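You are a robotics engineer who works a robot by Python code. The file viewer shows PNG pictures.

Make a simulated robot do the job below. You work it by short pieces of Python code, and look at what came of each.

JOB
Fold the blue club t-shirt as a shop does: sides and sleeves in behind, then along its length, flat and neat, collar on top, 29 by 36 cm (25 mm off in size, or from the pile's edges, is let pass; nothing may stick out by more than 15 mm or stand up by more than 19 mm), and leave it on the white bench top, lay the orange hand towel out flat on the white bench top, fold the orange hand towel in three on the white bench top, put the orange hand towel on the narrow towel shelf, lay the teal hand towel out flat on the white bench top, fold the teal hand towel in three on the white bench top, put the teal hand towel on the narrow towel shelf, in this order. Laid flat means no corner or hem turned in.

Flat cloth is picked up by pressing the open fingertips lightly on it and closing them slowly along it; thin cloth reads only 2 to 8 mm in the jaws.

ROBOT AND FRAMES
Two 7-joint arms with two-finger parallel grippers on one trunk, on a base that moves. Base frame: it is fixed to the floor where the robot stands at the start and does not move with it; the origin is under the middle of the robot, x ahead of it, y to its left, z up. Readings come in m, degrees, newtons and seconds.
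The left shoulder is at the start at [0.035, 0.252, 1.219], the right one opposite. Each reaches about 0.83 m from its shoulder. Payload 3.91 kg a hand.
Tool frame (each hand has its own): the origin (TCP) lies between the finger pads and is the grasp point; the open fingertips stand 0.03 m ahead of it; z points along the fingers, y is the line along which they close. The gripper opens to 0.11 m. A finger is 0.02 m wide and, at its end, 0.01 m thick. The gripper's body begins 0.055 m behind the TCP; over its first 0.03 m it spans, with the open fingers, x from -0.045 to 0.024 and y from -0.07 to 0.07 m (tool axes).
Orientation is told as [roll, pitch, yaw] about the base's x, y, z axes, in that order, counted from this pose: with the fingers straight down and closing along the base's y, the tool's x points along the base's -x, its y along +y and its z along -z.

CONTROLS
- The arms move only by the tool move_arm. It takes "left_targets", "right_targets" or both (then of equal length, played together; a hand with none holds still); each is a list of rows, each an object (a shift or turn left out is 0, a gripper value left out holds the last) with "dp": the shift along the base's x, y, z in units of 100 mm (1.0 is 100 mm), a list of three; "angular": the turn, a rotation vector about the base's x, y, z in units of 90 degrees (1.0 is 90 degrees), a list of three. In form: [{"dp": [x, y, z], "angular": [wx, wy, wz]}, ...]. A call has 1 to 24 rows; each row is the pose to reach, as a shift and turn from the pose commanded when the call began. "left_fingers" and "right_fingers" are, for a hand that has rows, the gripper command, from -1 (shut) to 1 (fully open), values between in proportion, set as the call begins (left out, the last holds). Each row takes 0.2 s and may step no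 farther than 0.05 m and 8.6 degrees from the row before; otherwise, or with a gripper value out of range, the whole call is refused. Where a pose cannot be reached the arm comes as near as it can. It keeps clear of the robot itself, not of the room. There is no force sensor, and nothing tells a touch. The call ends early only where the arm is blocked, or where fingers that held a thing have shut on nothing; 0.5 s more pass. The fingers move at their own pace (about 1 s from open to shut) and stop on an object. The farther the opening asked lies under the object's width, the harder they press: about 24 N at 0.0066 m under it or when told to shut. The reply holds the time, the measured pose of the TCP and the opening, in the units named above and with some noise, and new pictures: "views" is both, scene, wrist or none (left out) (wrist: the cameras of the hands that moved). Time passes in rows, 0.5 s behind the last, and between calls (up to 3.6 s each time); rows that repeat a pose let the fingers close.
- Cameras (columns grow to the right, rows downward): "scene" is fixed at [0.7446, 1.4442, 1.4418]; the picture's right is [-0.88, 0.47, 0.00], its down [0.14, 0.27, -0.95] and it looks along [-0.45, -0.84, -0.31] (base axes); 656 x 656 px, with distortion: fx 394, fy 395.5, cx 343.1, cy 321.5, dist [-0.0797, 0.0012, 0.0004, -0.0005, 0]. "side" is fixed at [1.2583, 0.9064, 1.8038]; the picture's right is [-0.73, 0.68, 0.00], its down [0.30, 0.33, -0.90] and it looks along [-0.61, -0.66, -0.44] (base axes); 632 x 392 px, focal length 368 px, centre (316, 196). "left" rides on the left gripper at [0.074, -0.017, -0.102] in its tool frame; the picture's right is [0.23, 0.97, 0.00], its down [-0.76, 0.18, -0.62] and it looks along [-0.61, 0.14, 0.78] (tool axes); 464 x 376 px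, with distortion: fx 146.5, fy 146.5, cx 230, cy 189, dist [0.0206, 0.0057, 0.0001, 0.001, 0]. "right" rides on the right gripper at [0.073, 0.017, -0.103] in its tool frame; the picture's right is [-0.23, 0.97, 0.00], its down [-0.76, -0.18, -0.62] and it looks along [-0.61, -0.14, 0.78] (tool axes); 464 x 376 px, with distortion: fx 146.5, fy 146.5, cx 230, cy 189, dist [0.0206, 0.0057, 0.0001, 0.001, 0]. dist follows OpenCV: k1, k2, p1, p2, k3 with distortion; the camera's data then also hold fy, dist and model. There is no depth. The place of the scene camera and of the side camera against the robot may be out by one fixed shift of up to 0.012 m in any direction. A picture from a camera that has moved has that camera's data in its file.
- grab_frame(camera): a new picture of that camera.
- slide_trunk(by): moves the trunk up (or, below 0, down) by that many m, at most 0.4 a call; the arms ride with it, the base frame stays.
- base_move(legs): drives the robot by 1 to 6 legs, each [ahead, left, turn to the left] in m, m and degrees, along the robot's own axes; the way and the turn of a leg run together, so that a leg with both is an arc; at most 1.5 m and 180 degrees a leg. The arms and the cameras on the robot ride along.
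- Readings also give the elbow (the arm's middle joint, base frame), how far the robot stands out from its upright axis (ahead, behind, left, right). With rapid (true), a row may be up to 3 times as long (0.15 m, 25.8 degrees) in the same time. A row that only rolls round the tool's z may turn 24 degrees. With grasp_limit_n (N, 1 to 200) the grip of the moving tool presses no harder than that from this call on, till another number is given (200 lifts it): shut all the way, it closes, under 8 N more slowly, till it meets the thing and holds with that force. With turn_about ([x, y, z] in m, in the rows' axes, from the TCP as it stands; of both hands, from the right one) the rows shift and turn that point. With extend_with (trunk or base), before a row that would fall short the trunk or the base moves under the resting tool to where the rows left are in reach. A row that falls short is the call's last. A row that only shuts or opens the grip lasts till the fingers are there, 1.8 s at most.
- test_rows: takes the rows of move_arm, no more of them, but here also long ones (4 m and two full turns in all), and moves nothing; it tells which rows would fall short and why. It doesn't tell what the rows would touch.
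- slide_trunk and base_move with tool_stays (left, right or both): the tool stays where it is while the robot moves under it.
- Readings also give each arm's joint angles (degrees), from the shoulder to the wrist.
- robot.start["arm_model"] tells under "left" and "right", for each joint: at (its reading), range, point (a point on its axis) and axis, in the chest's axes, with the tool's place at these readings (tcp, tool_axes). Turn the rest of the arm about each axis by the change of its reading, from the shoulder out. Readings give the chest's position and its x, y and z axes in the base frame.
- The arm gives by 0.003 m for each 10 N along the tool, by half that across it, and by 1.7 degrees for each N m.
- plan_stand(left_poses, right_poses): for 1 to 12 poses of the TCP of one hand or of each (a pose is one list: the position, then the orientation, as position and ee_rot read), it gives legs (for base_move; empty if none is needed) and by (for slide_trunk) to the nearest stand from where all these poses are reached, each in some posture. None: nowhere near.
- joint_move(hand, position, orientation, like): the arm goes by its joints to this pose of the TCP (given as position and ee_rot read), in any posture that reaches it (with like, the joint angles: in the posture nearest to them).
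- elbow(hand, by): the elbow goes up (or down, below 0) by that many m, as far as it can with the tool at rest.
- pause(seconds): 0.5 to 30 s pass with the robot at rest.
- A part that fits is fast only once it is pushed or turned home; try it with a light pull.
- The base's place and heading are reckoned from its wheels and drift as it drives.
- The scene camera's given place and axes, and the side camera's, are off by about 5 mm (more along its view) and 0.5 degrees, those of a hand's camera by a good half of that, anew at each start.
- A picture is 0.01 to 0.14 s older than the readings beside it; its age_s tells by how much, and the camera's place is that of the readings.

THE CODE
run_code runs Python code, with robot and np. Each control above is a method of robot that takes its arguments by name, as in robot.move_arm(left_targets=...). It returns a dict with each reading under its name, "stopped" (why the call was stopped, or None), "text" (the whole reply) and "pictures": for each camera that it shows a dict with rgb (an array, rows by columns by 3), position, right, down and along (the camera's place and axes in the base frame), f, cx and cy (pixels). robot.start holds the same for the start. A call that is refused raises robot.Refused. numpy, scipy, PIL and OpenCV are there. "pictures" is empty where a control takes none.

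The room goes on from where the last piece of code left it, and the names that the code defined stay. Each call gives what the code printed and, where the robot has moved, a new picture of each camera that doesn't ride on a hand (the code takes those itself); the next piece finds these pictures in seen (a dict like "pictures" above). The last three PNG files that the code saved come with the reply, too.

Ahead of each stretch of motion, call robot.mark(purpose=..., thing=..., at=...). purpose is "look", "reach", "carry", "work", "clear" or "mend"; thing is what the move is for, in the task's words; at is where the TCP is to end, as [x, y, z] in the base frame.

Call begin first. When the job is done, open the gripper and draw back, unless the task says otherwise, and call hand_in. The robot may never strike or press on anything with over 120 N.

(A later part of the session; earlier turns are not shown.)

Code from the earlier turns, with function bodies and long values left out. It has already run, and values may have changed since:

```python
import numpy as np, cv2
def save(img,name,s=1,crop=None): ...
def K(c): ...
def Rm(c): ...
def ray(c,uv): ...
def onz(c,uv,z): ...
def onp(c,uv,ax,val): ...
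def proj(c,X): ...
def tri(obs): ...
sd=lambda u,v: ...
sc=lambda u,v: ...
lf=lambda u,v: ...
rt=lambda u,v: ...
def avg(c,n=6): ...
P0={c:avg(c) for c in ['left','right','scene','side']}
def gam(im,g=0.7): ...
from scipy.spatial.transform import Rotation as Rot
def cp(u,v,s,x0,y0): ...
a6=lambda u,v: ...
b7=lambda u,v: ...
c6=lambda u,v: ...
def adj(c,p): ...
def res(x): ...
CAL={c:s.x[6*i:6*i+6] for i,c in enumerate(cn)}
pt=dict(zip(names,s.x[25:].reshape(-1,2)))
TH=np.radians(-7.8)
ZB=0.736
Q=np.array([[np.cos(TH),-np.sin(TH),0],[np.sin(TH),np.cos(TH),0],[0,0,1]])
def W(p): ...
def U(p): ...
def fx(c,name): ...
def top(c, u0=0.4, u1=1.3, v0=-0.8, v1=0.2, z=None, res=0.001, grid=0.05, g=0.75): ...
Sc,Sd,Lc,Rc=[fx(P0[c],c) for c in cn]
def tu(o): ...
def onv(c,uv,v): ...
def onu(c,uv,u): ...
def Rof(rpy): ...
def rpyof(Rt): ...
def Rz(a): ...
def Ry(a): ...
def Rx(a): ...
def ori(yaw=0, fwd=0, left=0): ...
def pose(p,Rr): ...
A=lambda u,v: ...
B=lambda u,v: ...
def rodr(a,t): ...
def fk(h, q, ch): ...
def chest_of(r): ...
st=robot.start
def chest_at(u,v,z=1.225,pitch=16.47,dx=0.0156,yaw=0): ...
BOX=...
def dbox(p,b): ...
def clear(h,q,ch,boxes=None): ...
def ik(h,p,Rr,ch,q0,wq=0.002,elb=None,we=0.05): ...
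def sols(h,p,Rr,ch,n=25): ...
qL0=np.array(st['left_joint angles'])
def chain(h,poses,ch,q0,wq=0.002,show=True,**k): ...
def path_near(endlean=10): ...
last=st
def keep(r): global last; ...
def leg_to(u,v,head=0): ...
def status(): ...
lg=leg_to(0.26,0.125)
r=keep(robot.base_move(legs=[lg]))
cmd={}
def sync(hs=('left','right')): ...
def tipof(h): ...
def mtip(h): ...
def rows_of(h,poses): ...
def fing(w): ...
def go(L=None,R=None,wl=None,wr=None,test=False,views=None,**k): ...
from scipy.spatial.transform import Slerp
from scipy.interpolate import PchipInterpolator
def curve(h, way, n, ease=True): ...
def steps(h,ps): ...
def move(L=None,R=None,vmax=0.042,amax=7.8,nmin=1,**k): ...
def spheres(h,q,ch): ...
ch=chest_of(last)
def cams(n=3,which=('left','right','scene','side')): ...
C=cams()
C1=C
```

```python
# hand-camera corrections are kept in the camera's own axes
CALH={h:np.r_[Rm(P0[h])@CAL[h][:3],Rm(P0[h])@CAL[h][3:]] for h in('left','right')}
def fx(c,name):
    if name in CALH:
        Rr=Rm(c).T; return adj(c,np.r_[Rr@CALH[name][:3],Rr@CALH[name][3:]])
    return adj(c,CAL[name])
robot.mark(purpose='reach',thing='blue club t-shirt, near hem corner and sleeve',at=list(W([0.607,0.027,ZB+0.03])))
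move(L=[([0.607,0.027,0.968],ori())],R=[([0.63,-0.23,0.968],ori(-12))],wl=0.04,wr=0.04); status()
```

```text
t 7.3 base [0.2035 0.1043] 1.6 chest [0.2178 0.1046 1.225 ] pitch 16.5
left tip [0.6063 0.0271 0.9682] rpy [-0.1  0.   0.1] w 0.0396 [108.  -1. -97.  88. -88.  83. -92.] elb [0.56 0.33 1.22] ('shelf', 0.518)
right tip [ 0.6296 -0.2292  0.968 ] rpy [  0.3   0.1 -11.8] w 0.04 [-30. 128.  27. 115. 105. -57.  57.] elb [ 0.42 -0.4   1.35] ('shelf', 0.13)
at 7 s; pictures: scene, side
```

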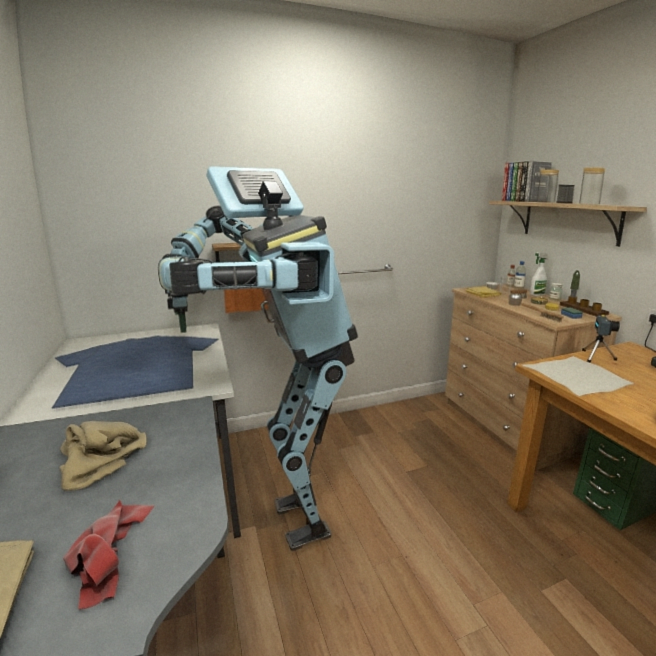

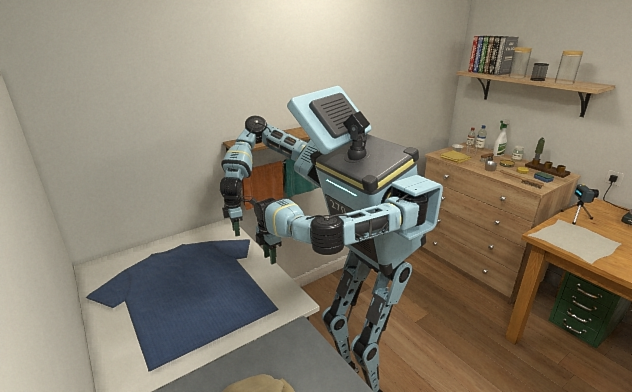

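```python
r=keep(robot.slide_trunk(by=-0.15)); sync(); status(); print(r['text'])
```

```text
t 9.7 base [0.2035 0.1043] 1.6 chest [0.2625 0.1055 1.0718] pitch 32.3
left tip [0.6069 0.0266 0.8186] rpy [ 0.2 -0.3 -0. ] w 0.0396 [117.  -0. -89.  97. -95.  92. -84.] elb [0.61 0.33 1.03] ('shelf', 0.539)
right tip [ 0.63   -0.2303  0.8186] rpy [  0.2  -0.2 -11.7] w 0.04 [ -6. 123.  22. 124. 101. -58.  62.] elb [ 0.44 -0.41  1.19] ('shelf', 0.054)
clock: 9.7
left_position: [0.6047, -0.0561, 0.8486]
left_ee_rot: [0.2, -0.3, -7.8]
left_grip_width: 0.0396
left_joint angles: [117.1, -0.3, -88.8, 96.8, -95.3, 92.0, -84.4]
left_elbow: [0.645, 0.2488, 1.0319]
right_position: [0.5928, -0.3137, 0.8486]
right_ee_rot: [0.2, -0.2, -19.5]
right_grip_width: 0.04
right_joint angles: [-6.5, 123.4, 21.9, 124.0, 101.1, -58.4, 61.5]
right_elbow: [0.375, -0.4689, 1.1939]
trunk travel left (down, up): [-0.324, 0.191]
robot x, y, heading: [0.2158, 0.0757, -6.2]
stands out: [0.48, 0.31, 0.31, 0.6]
chest position: [0.2744, 0.0689, 1.0718]
chest axes: [[0.8399, -0.0938, -0.5346], [0.111, 0.9938, 0.0], [0.5312, -0.0594, 0.8451]]
at 10 s; pictures: scene, side
```

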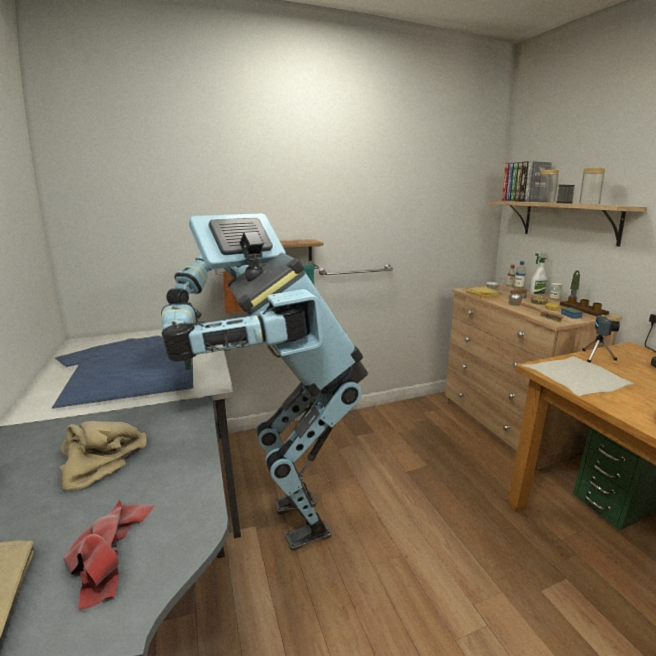

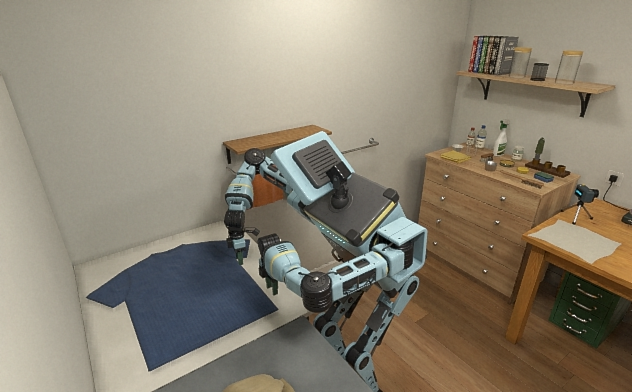

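```python
C=cams(); C2=C
save(gam(C['side']['rgb']),'a.png',6,(210,110,390,230))
save(gam(C['scene']['rgb']),'b.png',6,(210,220,410,330))
save(np.hstack([gam(C['left']['rgb']),gam(C['right']['rgb'])]),'c.png',2)
ch=chest_of(last)
qs=chain('right',path_near(22),ch,[0,45,45,120,60,-100,30])
chain('left',[([0.607,0.027,ZB],ori()),([0.70,0.01,ZB+.07],ori()),([0.80,0.01,ZB+.01],ori()),([0.80,0.01,ZB+.01],ori(0,-10))],ch,last['left_joint angles'])
qR=np.array(last['right_joint angles'])
for t in np.linspace(0,1,11):
    q=qR+(qs[0]-qR)*t; p,Rr,pp=fk('right',q,ch); print((p+0.03*Rr[:,2]).round(3),pp[3].round(3),clear('right',q,ch))
```

```text
r [ 0.495 -0.445  0.796] [  -3.   54.   52.  121.   69. -113.   34.] 0.0 0.0 [ 0.21 -0.43  0.91] ('rail', 0.089)
r [ 0.495 -0.445  0.736] [  -4.   51.   44.  118.   63. -105.   32.] 0.0 0.0 [ 0.19 -0.42  0.89] ('rail', 0.089)
r [ 0.559 -0.44   0.845] [   4.   60.   51.  120.   73. -107.   23.] 0.0 0.0 [ 0.24 -0.45  0.92] ('rail', 0.09)
r [ 0.704 -0.44   0.886] [ -2.  88.  41. 103.  85. -75.  13.] 0.0 0.0 [ 0.32 -0.48  1.06] ('shelf', 0.058)
r [ 0.849 -0.44   0.845] [-36. 118.  51.  68. 106. -55. -13.] 0.0 0.0 [ 0.46 -0.42  1.11] ('shelf', 0.058)
r [ 0.909 -0.44   0.746] [-60. 134.  62.  37. 118. -50. -44.] 0.0 0.0 [ 0.54 -0.36  1.04] ('shelf', 0.166)
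l [0.607 0.027 0.736] [ 110.   -0.  -96.   94. -103.   85.  -86.] 0.0 0.0 [0.6  0.33 0.99] ('shelf', 0.564)
l [0.7   0.01  0.806] [ 117.   -6.  -89.   73.  -96.   90. -103.] 0.0 0.0 [0.6  0.3  1.03] ('back', 0.49)
l [0.8   0.01  0.746] [ 112.  -21.  -90.   28.  -98.   83. -132.] 0.0015 0.4 [0.57 0.22 1.01] ('back', 0.392)
l [0.8   0.01  0.746] [ 112.  -21.  -90.   24.  -91.   86. -137.] 0.017 4.6 [0.57 0.22 1.01] ('back', 0.377)
[ 0.63  -0.23   0.819] [ 0.435 -0.414  1.194] {'shelf': 0.054, 'rail': 0.16, 'wall': 0.264, 'back': 0.561, 'bench': 0.152}
[ 0.632 -0.247  0.825] [ 0.413 -0.435  1.169] {'shelf': 0.033, 'rail': 0.129, 'wall': 0.243, 'back': 0.564, 'bench': 0.158}
[ 0.633 -0.266  0.831] [ 0.391 -0.452  1.143] {'shelf': 0.02, 'rail': 0.102, 'wall': 0.226, 'back': 0.568, 'bench': 0.164}
[ 0.631 -0.288  0.836] [ 0.367 -0.466  1.115] {'shelf': 0.021, 'rail': 0.079, 'wall': 0.212, 'back': 0.572, 'bench': 0.168}
[ 0.626 -0.312  0.838] [ 0.344 -0.474  1.085] {'shelf': 0.035, 'rail': 0.065, 'wall': 0.204, 'back': 0.579, 'bench': 0.171}
[ 0.617 -0.338  0.839] [ 0.319 -0.478  1.055] {'shelf': 0.058, 'rail': 0.06, 'wall': 0.2, 'back': 0.588, 'bench': 0.171}
[ 0.603 -0.364  0.836] [ 0.295 -0.478  1.024] {'shelf': 0.086, 'rail': 0.06, 'wall': 0.2, 'back': 0.6, 'bench': 0.169}
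[ 0.583 -0.389  0.831] [ 0.272 -0.473  0.994] {'shelf': 0.117, 'rail': 0.065, 'wall': 0.205, 'back': 0.616, 'bench': 0.164}
[ 0.559 -0.412  0.822] [ 0.249 -0.463  0.963] {'shelf': 0.131, 'rail': 0.075, 'wall': 0.215, 'back': 0.636, 'bench': 0.155}
[ 0.529 -0.431  0.81 ] [ 0.227 -0.449  0.934] {'shelf': 0.13, 'rail': 0.089, 'wall': 0.229, 'back': 0.66, 'bench': 0.144}
[ 0.495 -0.445  0.796] [ 0.207 -0.431  0.906] {'shelf': 0.124, 'rail': 0.089, 'wall': 0.225, 'back': 0.687, 'bench': 0.129}
at 10 s; pictures: a.png, b.png, c.png
```

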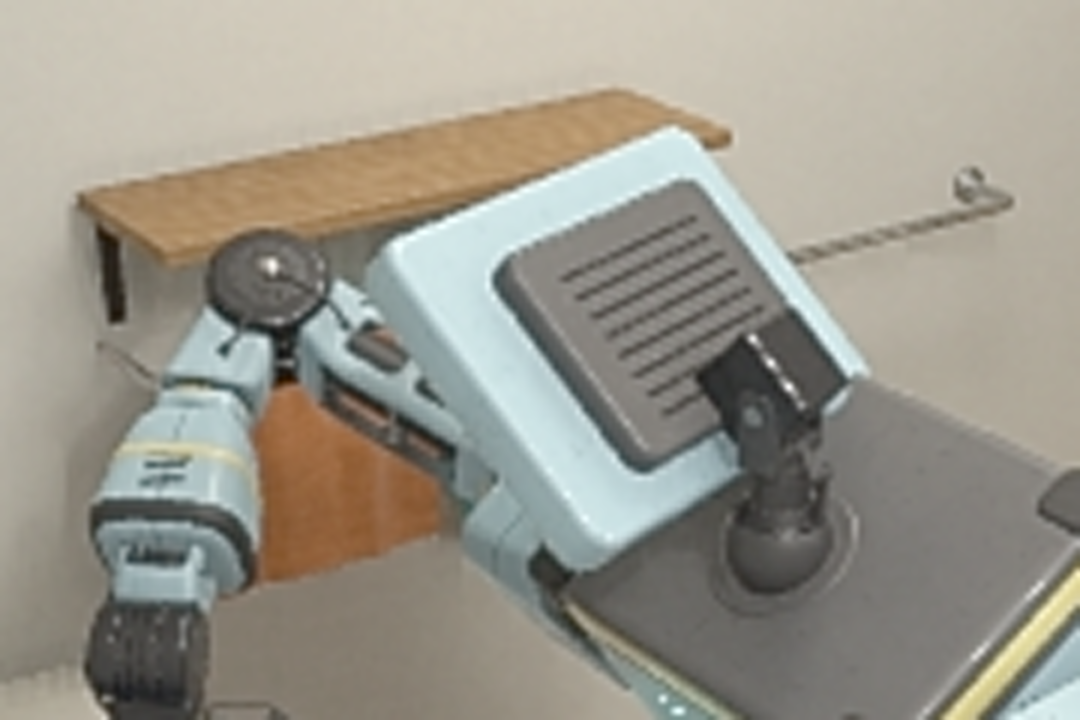

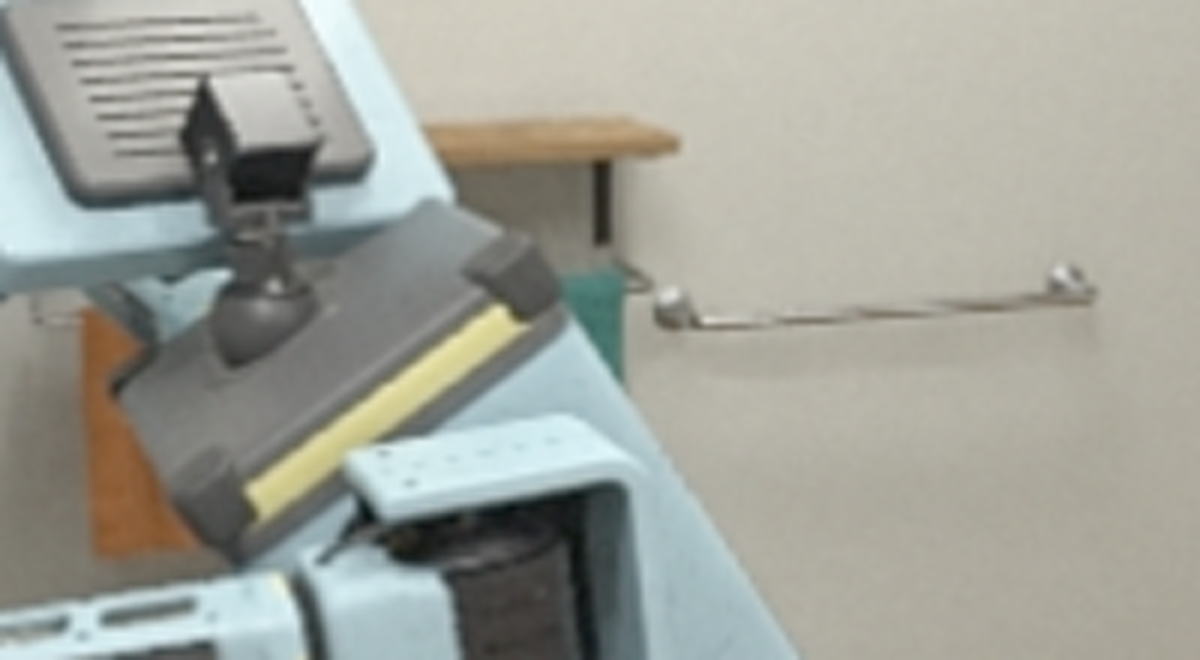

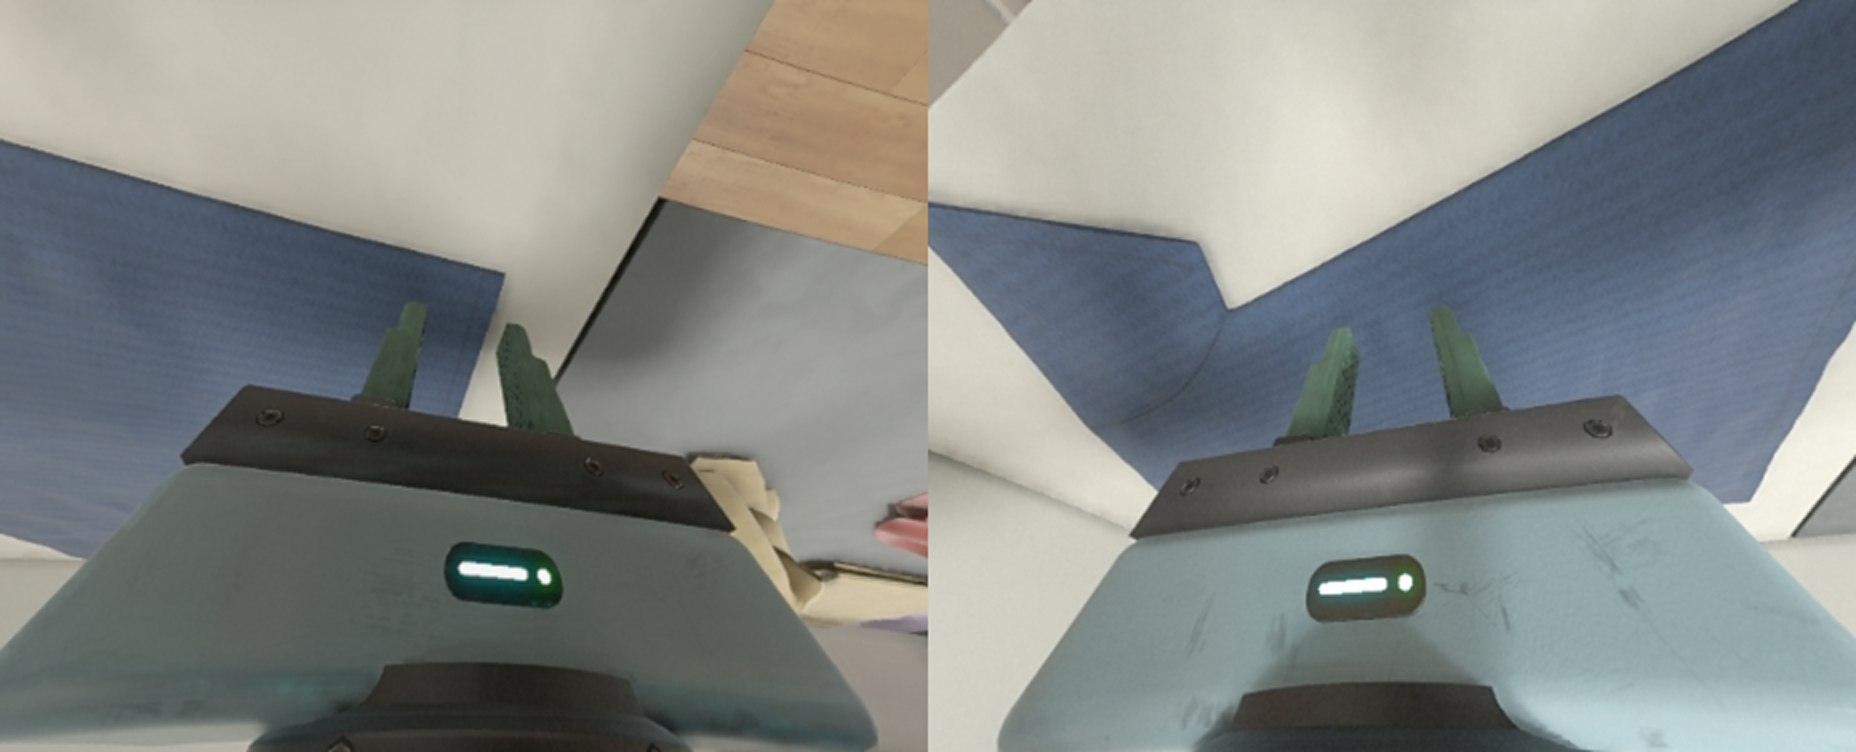

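```python
def overlay(c,h,r=None,s=5,box=(150,90,330,230),extra=None):
    r=r or last
    Rr=Rof(r[h+'_ee_rot']); p=np.array(r[h+'_position']); w=r[h+'_grip_width']
    im=cv2.resize(gam(c['rgb'])[box[1]:box[3],box[0]:box[2]],None,fx=s,fy=s,interpolation=cv2.INTER_CUBIC)
    def px(X): return ((proj(c,X)-[box[0],box[1]]+.5)*s-.5).round().astype(np.int32)
    for sg in(-1,1):
        X=[p+Rr@np.array([x,sg*(w/2+y),0.03]) for x,y in((-.01,0),(.01,0),(.01,.01),(-.01,.01))]
        cv2.polylines(im,[px(X)],True,(255,0,0),1)
    if extra is not None:
        for e in extra: cv2.polylines(im,[px(np.array(e)@Q.T)],False,(255,255,0),1)
    return im
outl=[np.r_[U(pt[n])[:2],ZB+0.002] for n in('hemF','hemN','pitN','slN','tipN')]
outl=np.vstack([np.linspace(outl[i],outl[i+1],20) for i in range(4)])
save(np.hstack([overlay(C['left'],'left',extra=[outl]),overlay(C['right'],'right',box=(110,90,290,230),extra=[outl])]),'a.png')
for nm,o in [('hemN',[(Lc,lf(473,339)),(C1['left'],lf(497,152)),(C['left'],lf(505,273))]),('hemN R',[(Rc,rt(1660,367)),(C1['right'],rt(1694,220))]),
  ('pit',[(Rc,rt(1385,386)),(C1['right'],rt(1328,297)),(C['right'],rt(1228,309))]),('sl',[(Rc,rt(1393,362)),(C1['right'],rt(1330,258)),(C['right'],rt(1199,242))])]:
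    print(nm,tu(o))
print('shelf far',tu([(C['side'],cp(733,133,6,210,110)),(C['scene'],cp(680,140,6,210,220))]))
def path_near2(lean,hh):
    ps=[([0.495,-0.445,ZB+0.06],ori(-31.6,0)),([0.495,-0.445,ZB],ori(-31.6,0))]
    for a in (22,45,67,90,112,135,157,180):
        t=np.radians(a); ps.append(([0.704-0.205*np.cos(t),-0.44,ZB+0.01+hh*np.sin(t)],ori(-31.6+63*a/180,lean*min(1,a/60))))
    return ps
qs=chain('right',path_near2(22,0.12),ch,[10,55,35,120,60,-100,30])
```

```text
hemN (array([0.5983, 0.0575, 0.7424]), [0.0018, 0.0008, 0.0016])
hemN R (array([0.6001, 0.0569, 0.7422]), [0.0007, 0.0007])
pit (array([ 0.5976, -0.3537,  0.7416]), [0.0005, 0.0006, 0.0011])
sl (array([ 0.5535, -0.3366,  0.7398]), [0.0008, 0.0003, 0.0006])
shelf far (array([-0.1313, -0.566 ,  1.1954]), [0.0, 0.0])
r [ 0.495 -0.445  0.796] [  -3.   54.   52.  121.   69. -113.   34.] 0.0 0.0 [ 0.21 -0.43  0.91] ('rail', 0.089)
r [ 0.495 -0.445  0.736] [  -4.   51.   44.  118.   63. -105.   32.] 0.0 0.0 [ 0.19 -0.42  0.89] ('rail', 0.089)
r [ 0.514 -0.44   0.791] [  -3.   51.   52.  123.   67. -106.   26.] 0.0 0.0 [ 0.2  -0.42  0.89] ('rail', 0.095)
r [ 0.559 -0.44   0.831] [   2.   55.   53.  122.   70. -102.   20.] 0.0 0.0 [ 0.22 -0.43  0.9 ] ('rail', 0.105)
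r [ 0.624 -0.44   0.856] [  7.  64.  45. 116.  72. -93.  16.] 0.0 0.0 [ 0.26 -0.46  0.94] ('rail', 0.083)
r [ 0.704 -0.44   0.866] [  2.  87.  34. 103.  84. -72.  13.] 0.0 0.0 [ 0.32 -0.48  1.05] ('rail', 0.059)
r [ 0.781 -0.44   0.857] [-17. 107.  38.  87.  98. -57.   3.] 0.0 0.0 [ 0.4  -0.46  1.12] ('shelf', 0.027)
r [ 0.849 -0.44   0.831] [-34. 120.  45.  68. 110. -51. -14.] 0.0 0.0 [ 0.47 -0.42  1.12] ('shelf', 0.06)
r [ 0.893 -0.44   0.793] [-48. 129.  52.  50. 118. -50. -30.] 0.0 0.0 [ 0.52 -0.38  1.08] ('shelf', 0.116)
r [ 0.909 -0.44   0.746] [-58. 135.  57.  37. 123. -49. -45.] 0.0 0.0 [ 0.54 -0.36  1.04] ('shelf', 0.166)
at 10 s; pictures: a.png
```

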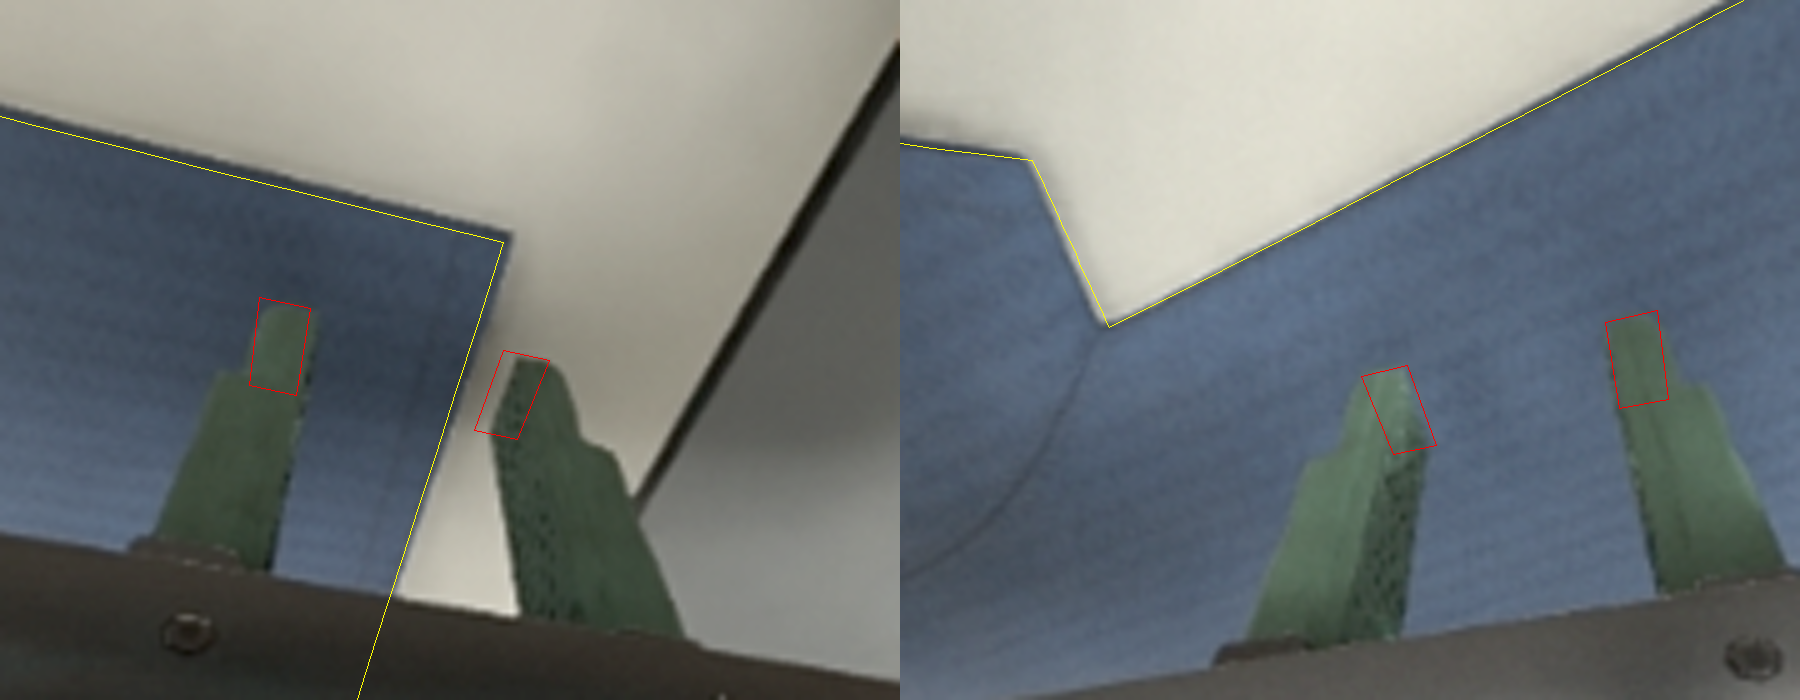

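```python
ZB=0.738
BOX['shelf']=([-0.135,-0.76,1.172],[0.46,-0.548,1.203]); BOX['rail']=([-0.12,-0.76,0.82],[0.45,-0.61,1.07])
def path_near3(l0,lm,le,hh,n=16):
    ps=[([0.49,-0.445,ZB+0.045],ori(-31.6,l0)),([0.49,-0.445,ZB],ori(-31.6,l0))]
    for a in np.linspace(0,180,n+1)[1:]:
        t=np.radians(a); ps.append(([0.704-0.212*np.cos(t),-0.44,ZB+0.01+hh*np.sin(t)],ori(-31.6+63*a/180,np.interp(a,[0,70,180],[l0,lm,le]))))
    return ps
for args in [(0,22,22,0.12),(0,35,22,0.12),(0,10,22,0.12),(0,22,22,0.09)]:
  for q0 in([10,55,35,120,60,-100,30],[0,35,35,120,50,-113,30]):
    qs=np.array(chain('right',path_near3(*args),ch,q0,show=False))
    print(args,qs[0].round(),qs[9].round(),qs[-1].round(),min(min(clear('right',q,ch,['shelf','rail']).values()) for q in qs))
```

```text
(0, 22, 22, 0.12) [  -2.   52.   51.  121.   67. -113.   33.] [ 10.  87.  27. 103.  83. -74.  13.] [-59. 138.  54.  33. 128. -49. -48.] 0.03
(0, 22, 22, 0.12) [  -2.   51.   51.  121.   67. -113.   33.] [ 10.  87.  27. 103.  83. -74.  13.] [-59. 138.  54.  33. 128. -49. -48.] 0.03
(0, 35, 22, 0.12) [  -2.   52.   51.  121.   67. -113.   33.] [ 19.  69.  30. 109.  69. -79.   9.] [ 95.  38. -28.  33.  48. -72. -49.] 0.077
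(0, 35, 22, 0.12) [  -2.   51.   51.  121.   67. -113.   33.] [ 20.  69.  30. 109.  69. -79.   9.] [ 95.  38. -28.  33.  48. -72. -49.] 0.077
(0, 10, 22, 0.12) [  -2.   52.   51.  121.   67. -113.   33.] [ -1.  99.  30.  96.  94. -74.  12.] [-59. 138.  55.  33. 127. -50. -48.] 0.03
(0, 10, 22, 0.12) [  -2.   51.   51.  121.   67. -113.   33.] [ -1.  99.  30.  96.  94. -74.  12.] [-59. 138.  55.  33. 127. -50. -48.] 0.03
(0, 22, 22, 0.09) [  -2.   52.   51.  121.   67. -113.   33.] [ 32.  74.  12. 103.  72. -83.  10.] [ 95.  38. -29.  33.  49. -72. -49.] 0.072
(0, 22, 22, 0.09) [  -2.   51.   51.  121.   67. -113.   33.] [ 32.  74.  12. 103.  72. -83.  10.] [ 95.  38. -29.  33.  49. -72. -49.] 0.072
at 10 s; pictures: none, as the robot has not moved
```

```python
def jmove(h,tip,Rr,like):
    p=np.array(tip)-0.03*Rr[:,2]
    r=keep(robot.joint_move(hand=h,position=[float(x) for x in W(p)],orientation=[float(x) for x in rpyof(Q@Rr)],like=[float(x) for x in like])); sync([h]); return r
robot.mark(purpose='reach',thing='blue club t-shirt, near sleeve cuff',at=list(W([0.493,-0.449,ZB+0.03])))
jmove('right',[0.493,-0.449,ZB+0.045],ori(-31.8),[-1,56,51,120,69,-109,33]); status()
C=cams(2,('left','right'))
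save(np.hstack([overlay(C['left'],'left',extra=[outl]),overlay(C['right'],'right',extra=[outl])]),'a.png')
save(gam(C['right']['rgb']),'b.png',3)
```

```text
t 12.9 base [0.2035 0.1043] 1.6 chest [0.2626 0.1058 1.0724] pitch 32.3
left tip [0.6065 0.0267 0.8178] rpy [ 0.2 -0.2 -0. ] w 0.0396 [117.  -0. -89.  97. -95.  92. -84.] elb [0.6  0.34 1.03] ('shelf', 0.547)
right tip [ 0.4924 -0.4496  0.7831] rpy [  0.2   0.3 -31.8] w 0.04 [ -10.   56.   53.  120.   71. -106.   35.] elb [ 0.19 -0.44  0.93] ('rail', 0.084)
at 13 s; pictures: scene, side, a.png, b.png
```

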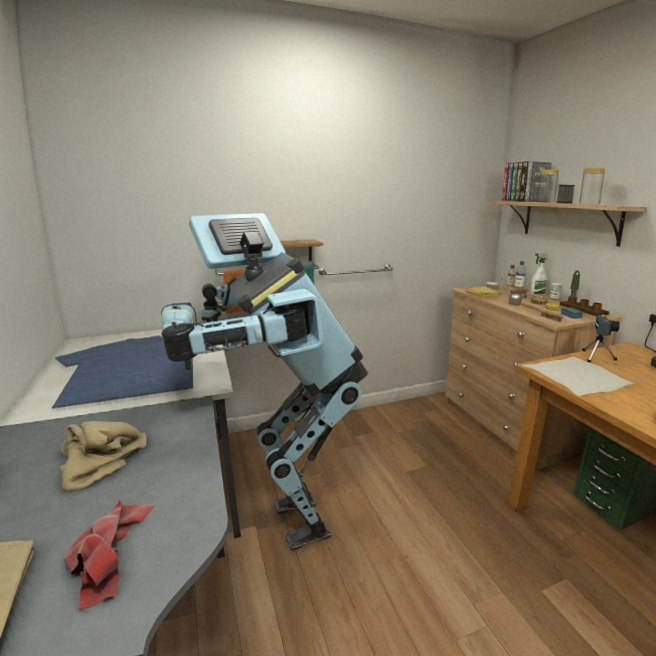

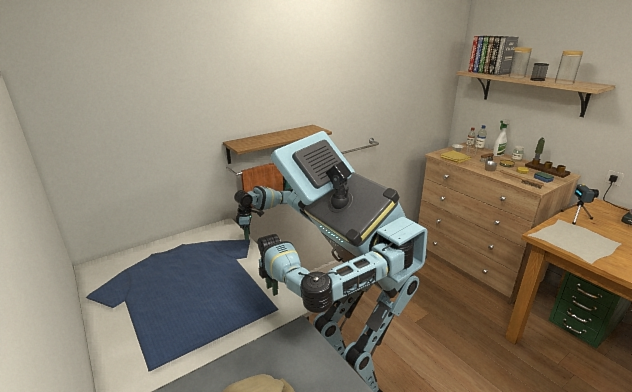

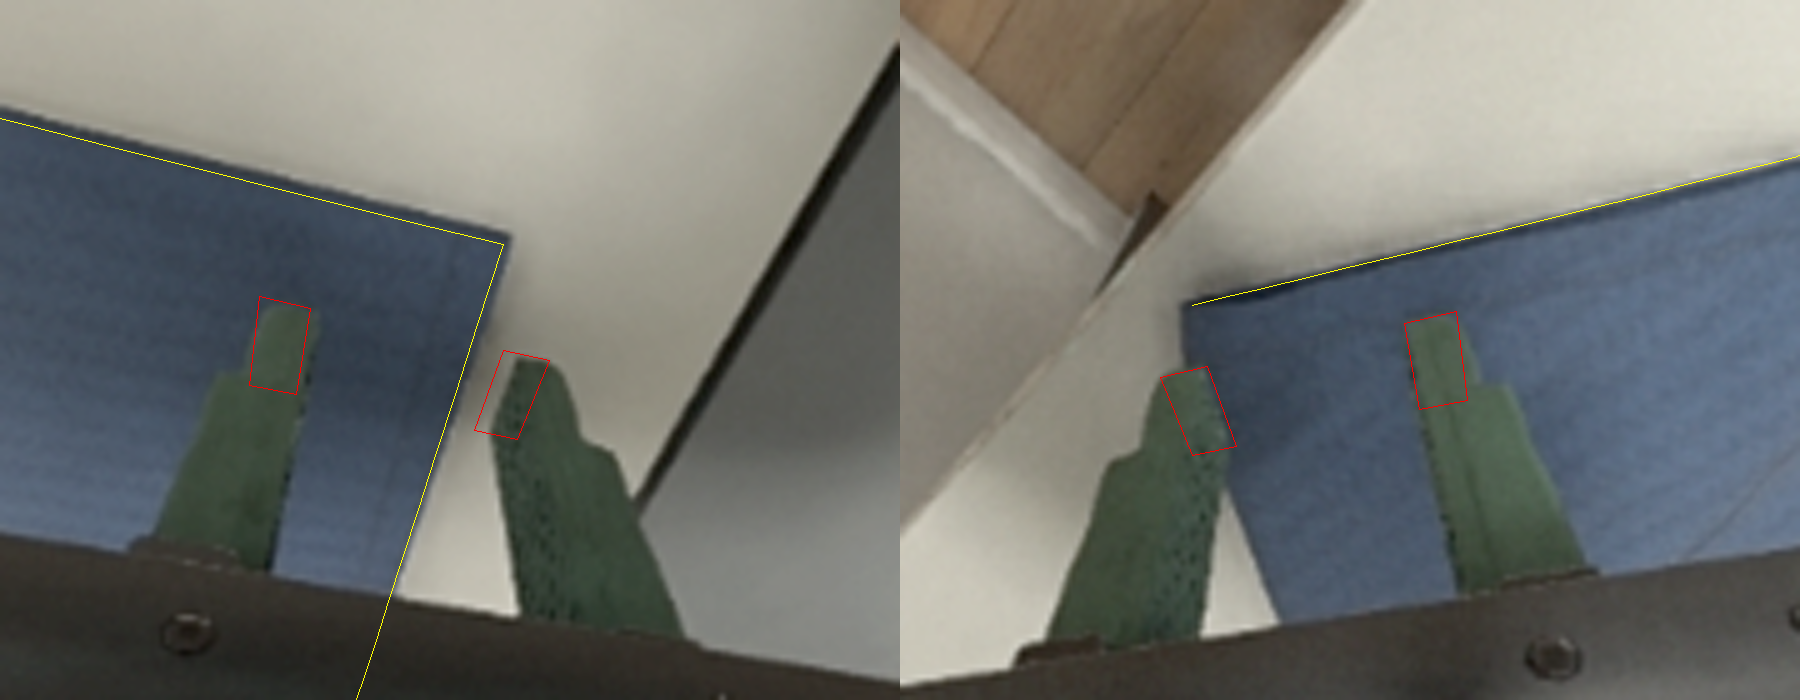

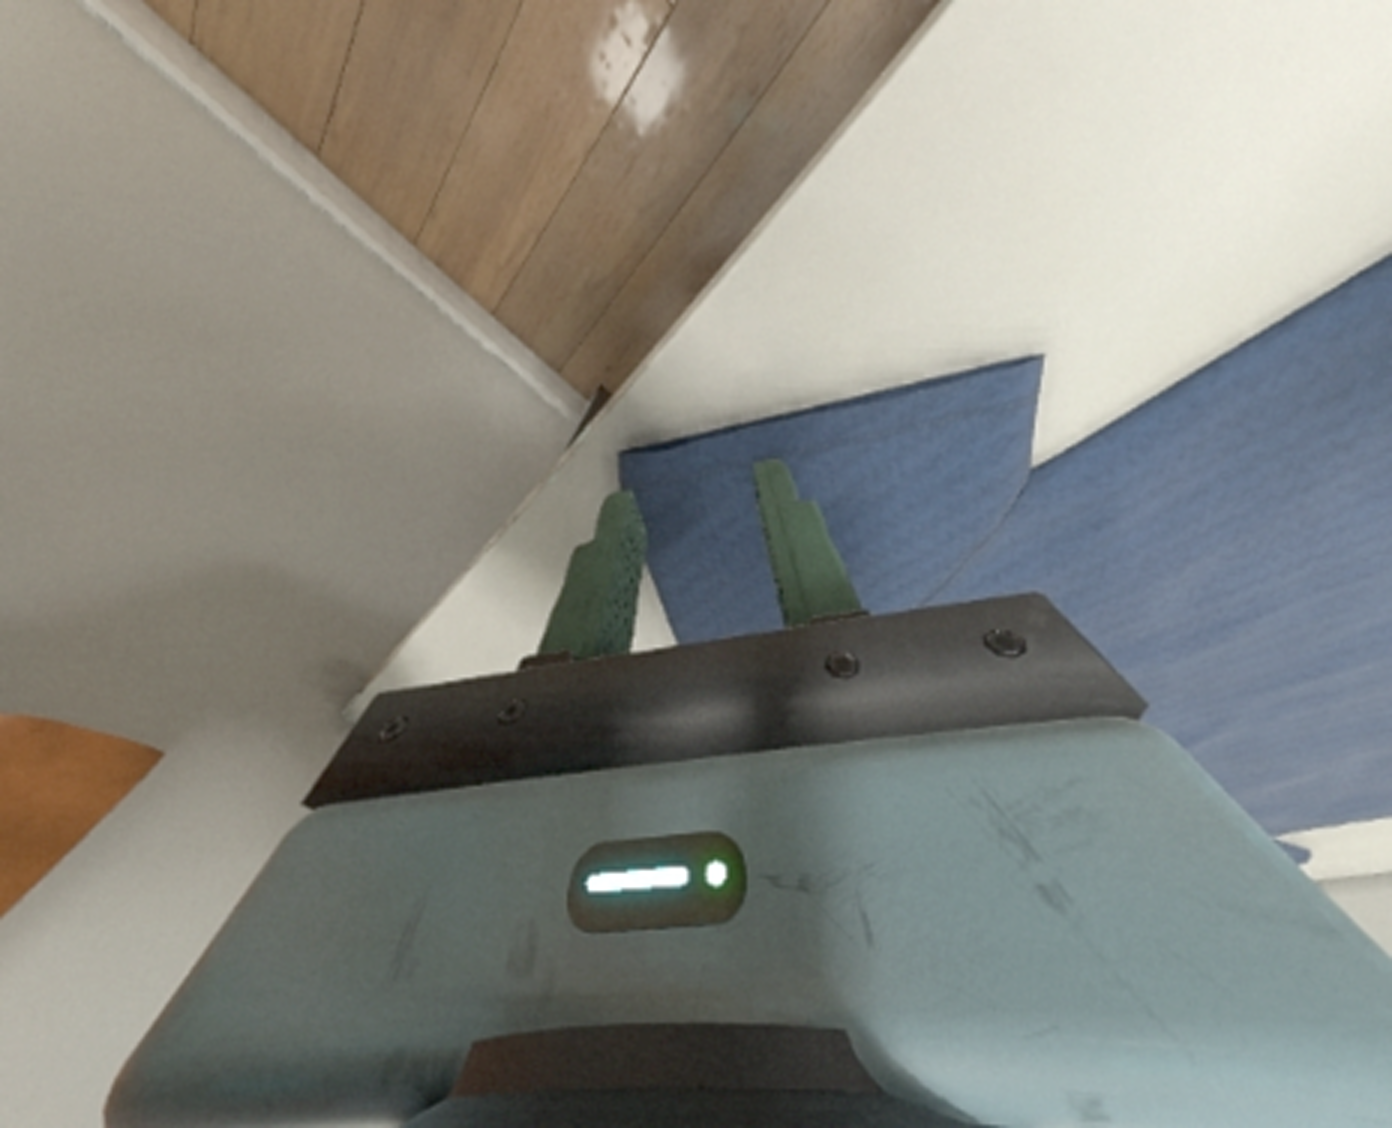

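```python
robot.mark(purpose='reach',thing='blue club t-shirt, near hem corner and cuff',at=list(W([0.606,0.026,ZB+0.03])))
gL=np.array([0.606,0.0255]); gR=np.array([0.4925,-0.4495])
def lag(): 
    print(' | '.join('%s cmd %s meas %s w %.4f'%(h[0],tipof(h),mtip(h),last[h+'_grip_width']) for h in('left','right')))
move(L=[([*gL,0.741],ori())],R=[([*gR,0.741],ori(-31.8))],vmax=0.025); lag()
go(L=[([*gL,0.738],ori())],R=[([*gR,0.738],ori(-31.8))]); lag()
def hands(name='a.png',s=5,box=(150,90,330,230),ov=False,n=2):
    global C
    C=cams(n,('left','right'))
    if ov: im=np.hstack([overlay(C[h],h,s=s,box=box) for h in('left','right')])
    else: im=np.hstack([cv2.resize(gam(C[h]['rgb'])[box[1]:box[3],box[0]:box[2]],None,fx=s,fy=s,interpolation=cv2.INTER_CUBIC) for h in('left','right')])
    save(im,name)
hands()
```

```text
l cmd [0.606  0.0255 0.741 ] meas [0.6061 0.0257 0.7405] w 0.0396 | r cmd [ 0.4925 -0.4495  0.741 ] meas [ 0.4931 -0.4488  0.7427] w 0.0400
l cmd [0.606  0.0255 0.738 ] meas [0.6059 0.0257 0.7401] w 0.0396 | r cmd [ 0.4925 -0.4495  0.738 ] meas [ 0.4931 -0.4487  0.7424] w 0.0400
at 15 s; pictures: scene, side, a.png
```

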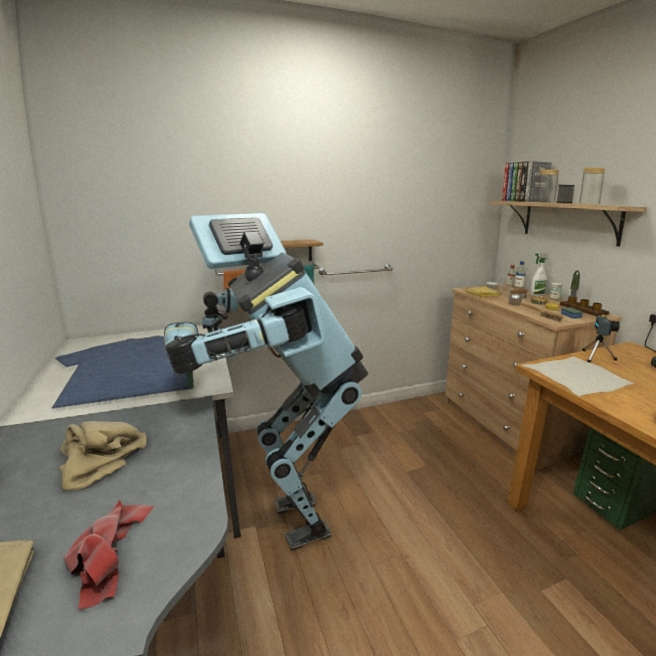

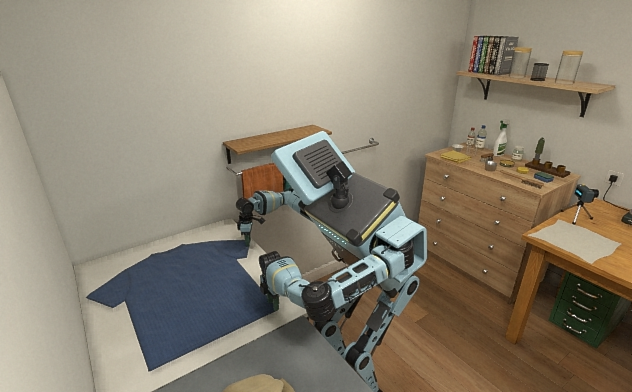

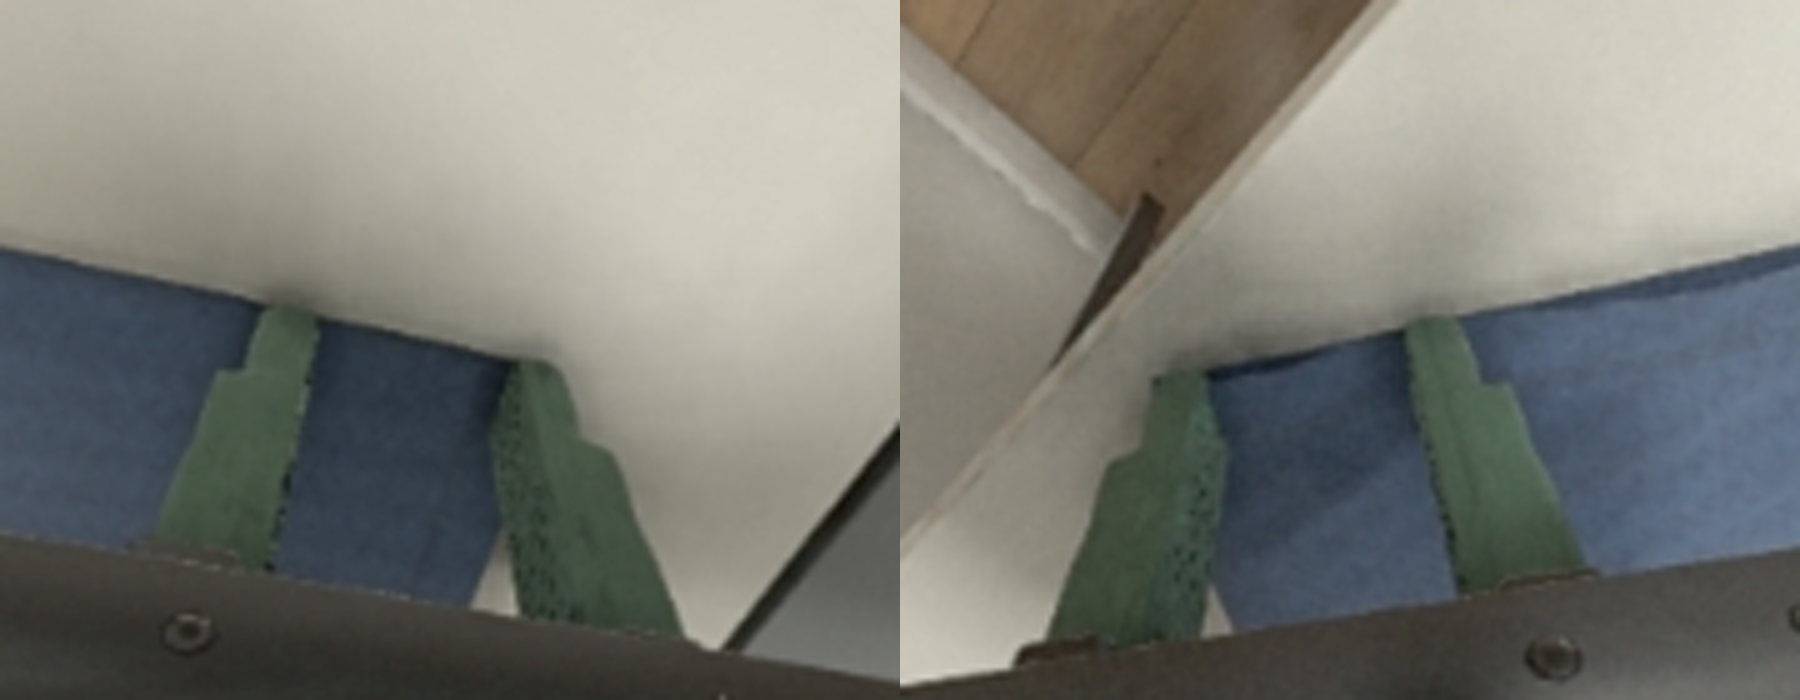

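```python
robot.mark(purpose='reach',thing='blue club t-shirt, pinch near hem corner and cuff',at=list(W([0.606,0.008,ZB+0.03])))
dL=np.array([0,-1.]); dR=np.array([0.527,0.85])
for w,s_ in((0.028,0.006),(0.016,0.012)):
    go(L=[([*(gL+dL*s_),0.738],ori())],R=[([*(gR+dR*s_),0.740],ori(-31.8))],wl=w,wr=w); lag()
hands('a.png')
go(L=[([*(gL+dL*0.017),0.738],ori())]*2,R=[([*(gR+dR*0.017),0.740],ori(-31.8))]*2,wl=0,wr=0); lag()
hands('b.png')
```

```text
l cmd [0.606  0.0195 0.738 ] meas [0.606  0.0202 0.7401] w 0.0270 | r cmd [ 0.4957 -0.4444  0.74  ] meas [ 0.4964 -0.4436  0.7428] w 0.0278
l cmd [0.606  0.0135 0.738 ] meas [0.6058 0.0143 0.7404] w 0.0148 | r cmd [ 0.4988 -0.4393  0.74  ] meas [ 0.4998 -0.4391  0.7427] w 0.0148
l cmd [0.606  0.0085 0.738 ] meas [0.6061 0.0096 0.7403] w 0.0070 | r cmd [ 0.5015 -0.435   0.74  ] meas [ 0.5022 -0.4344  0.743 ] w 0.0037
at 20 s; pictures: scene, side, a.png, b.png
```

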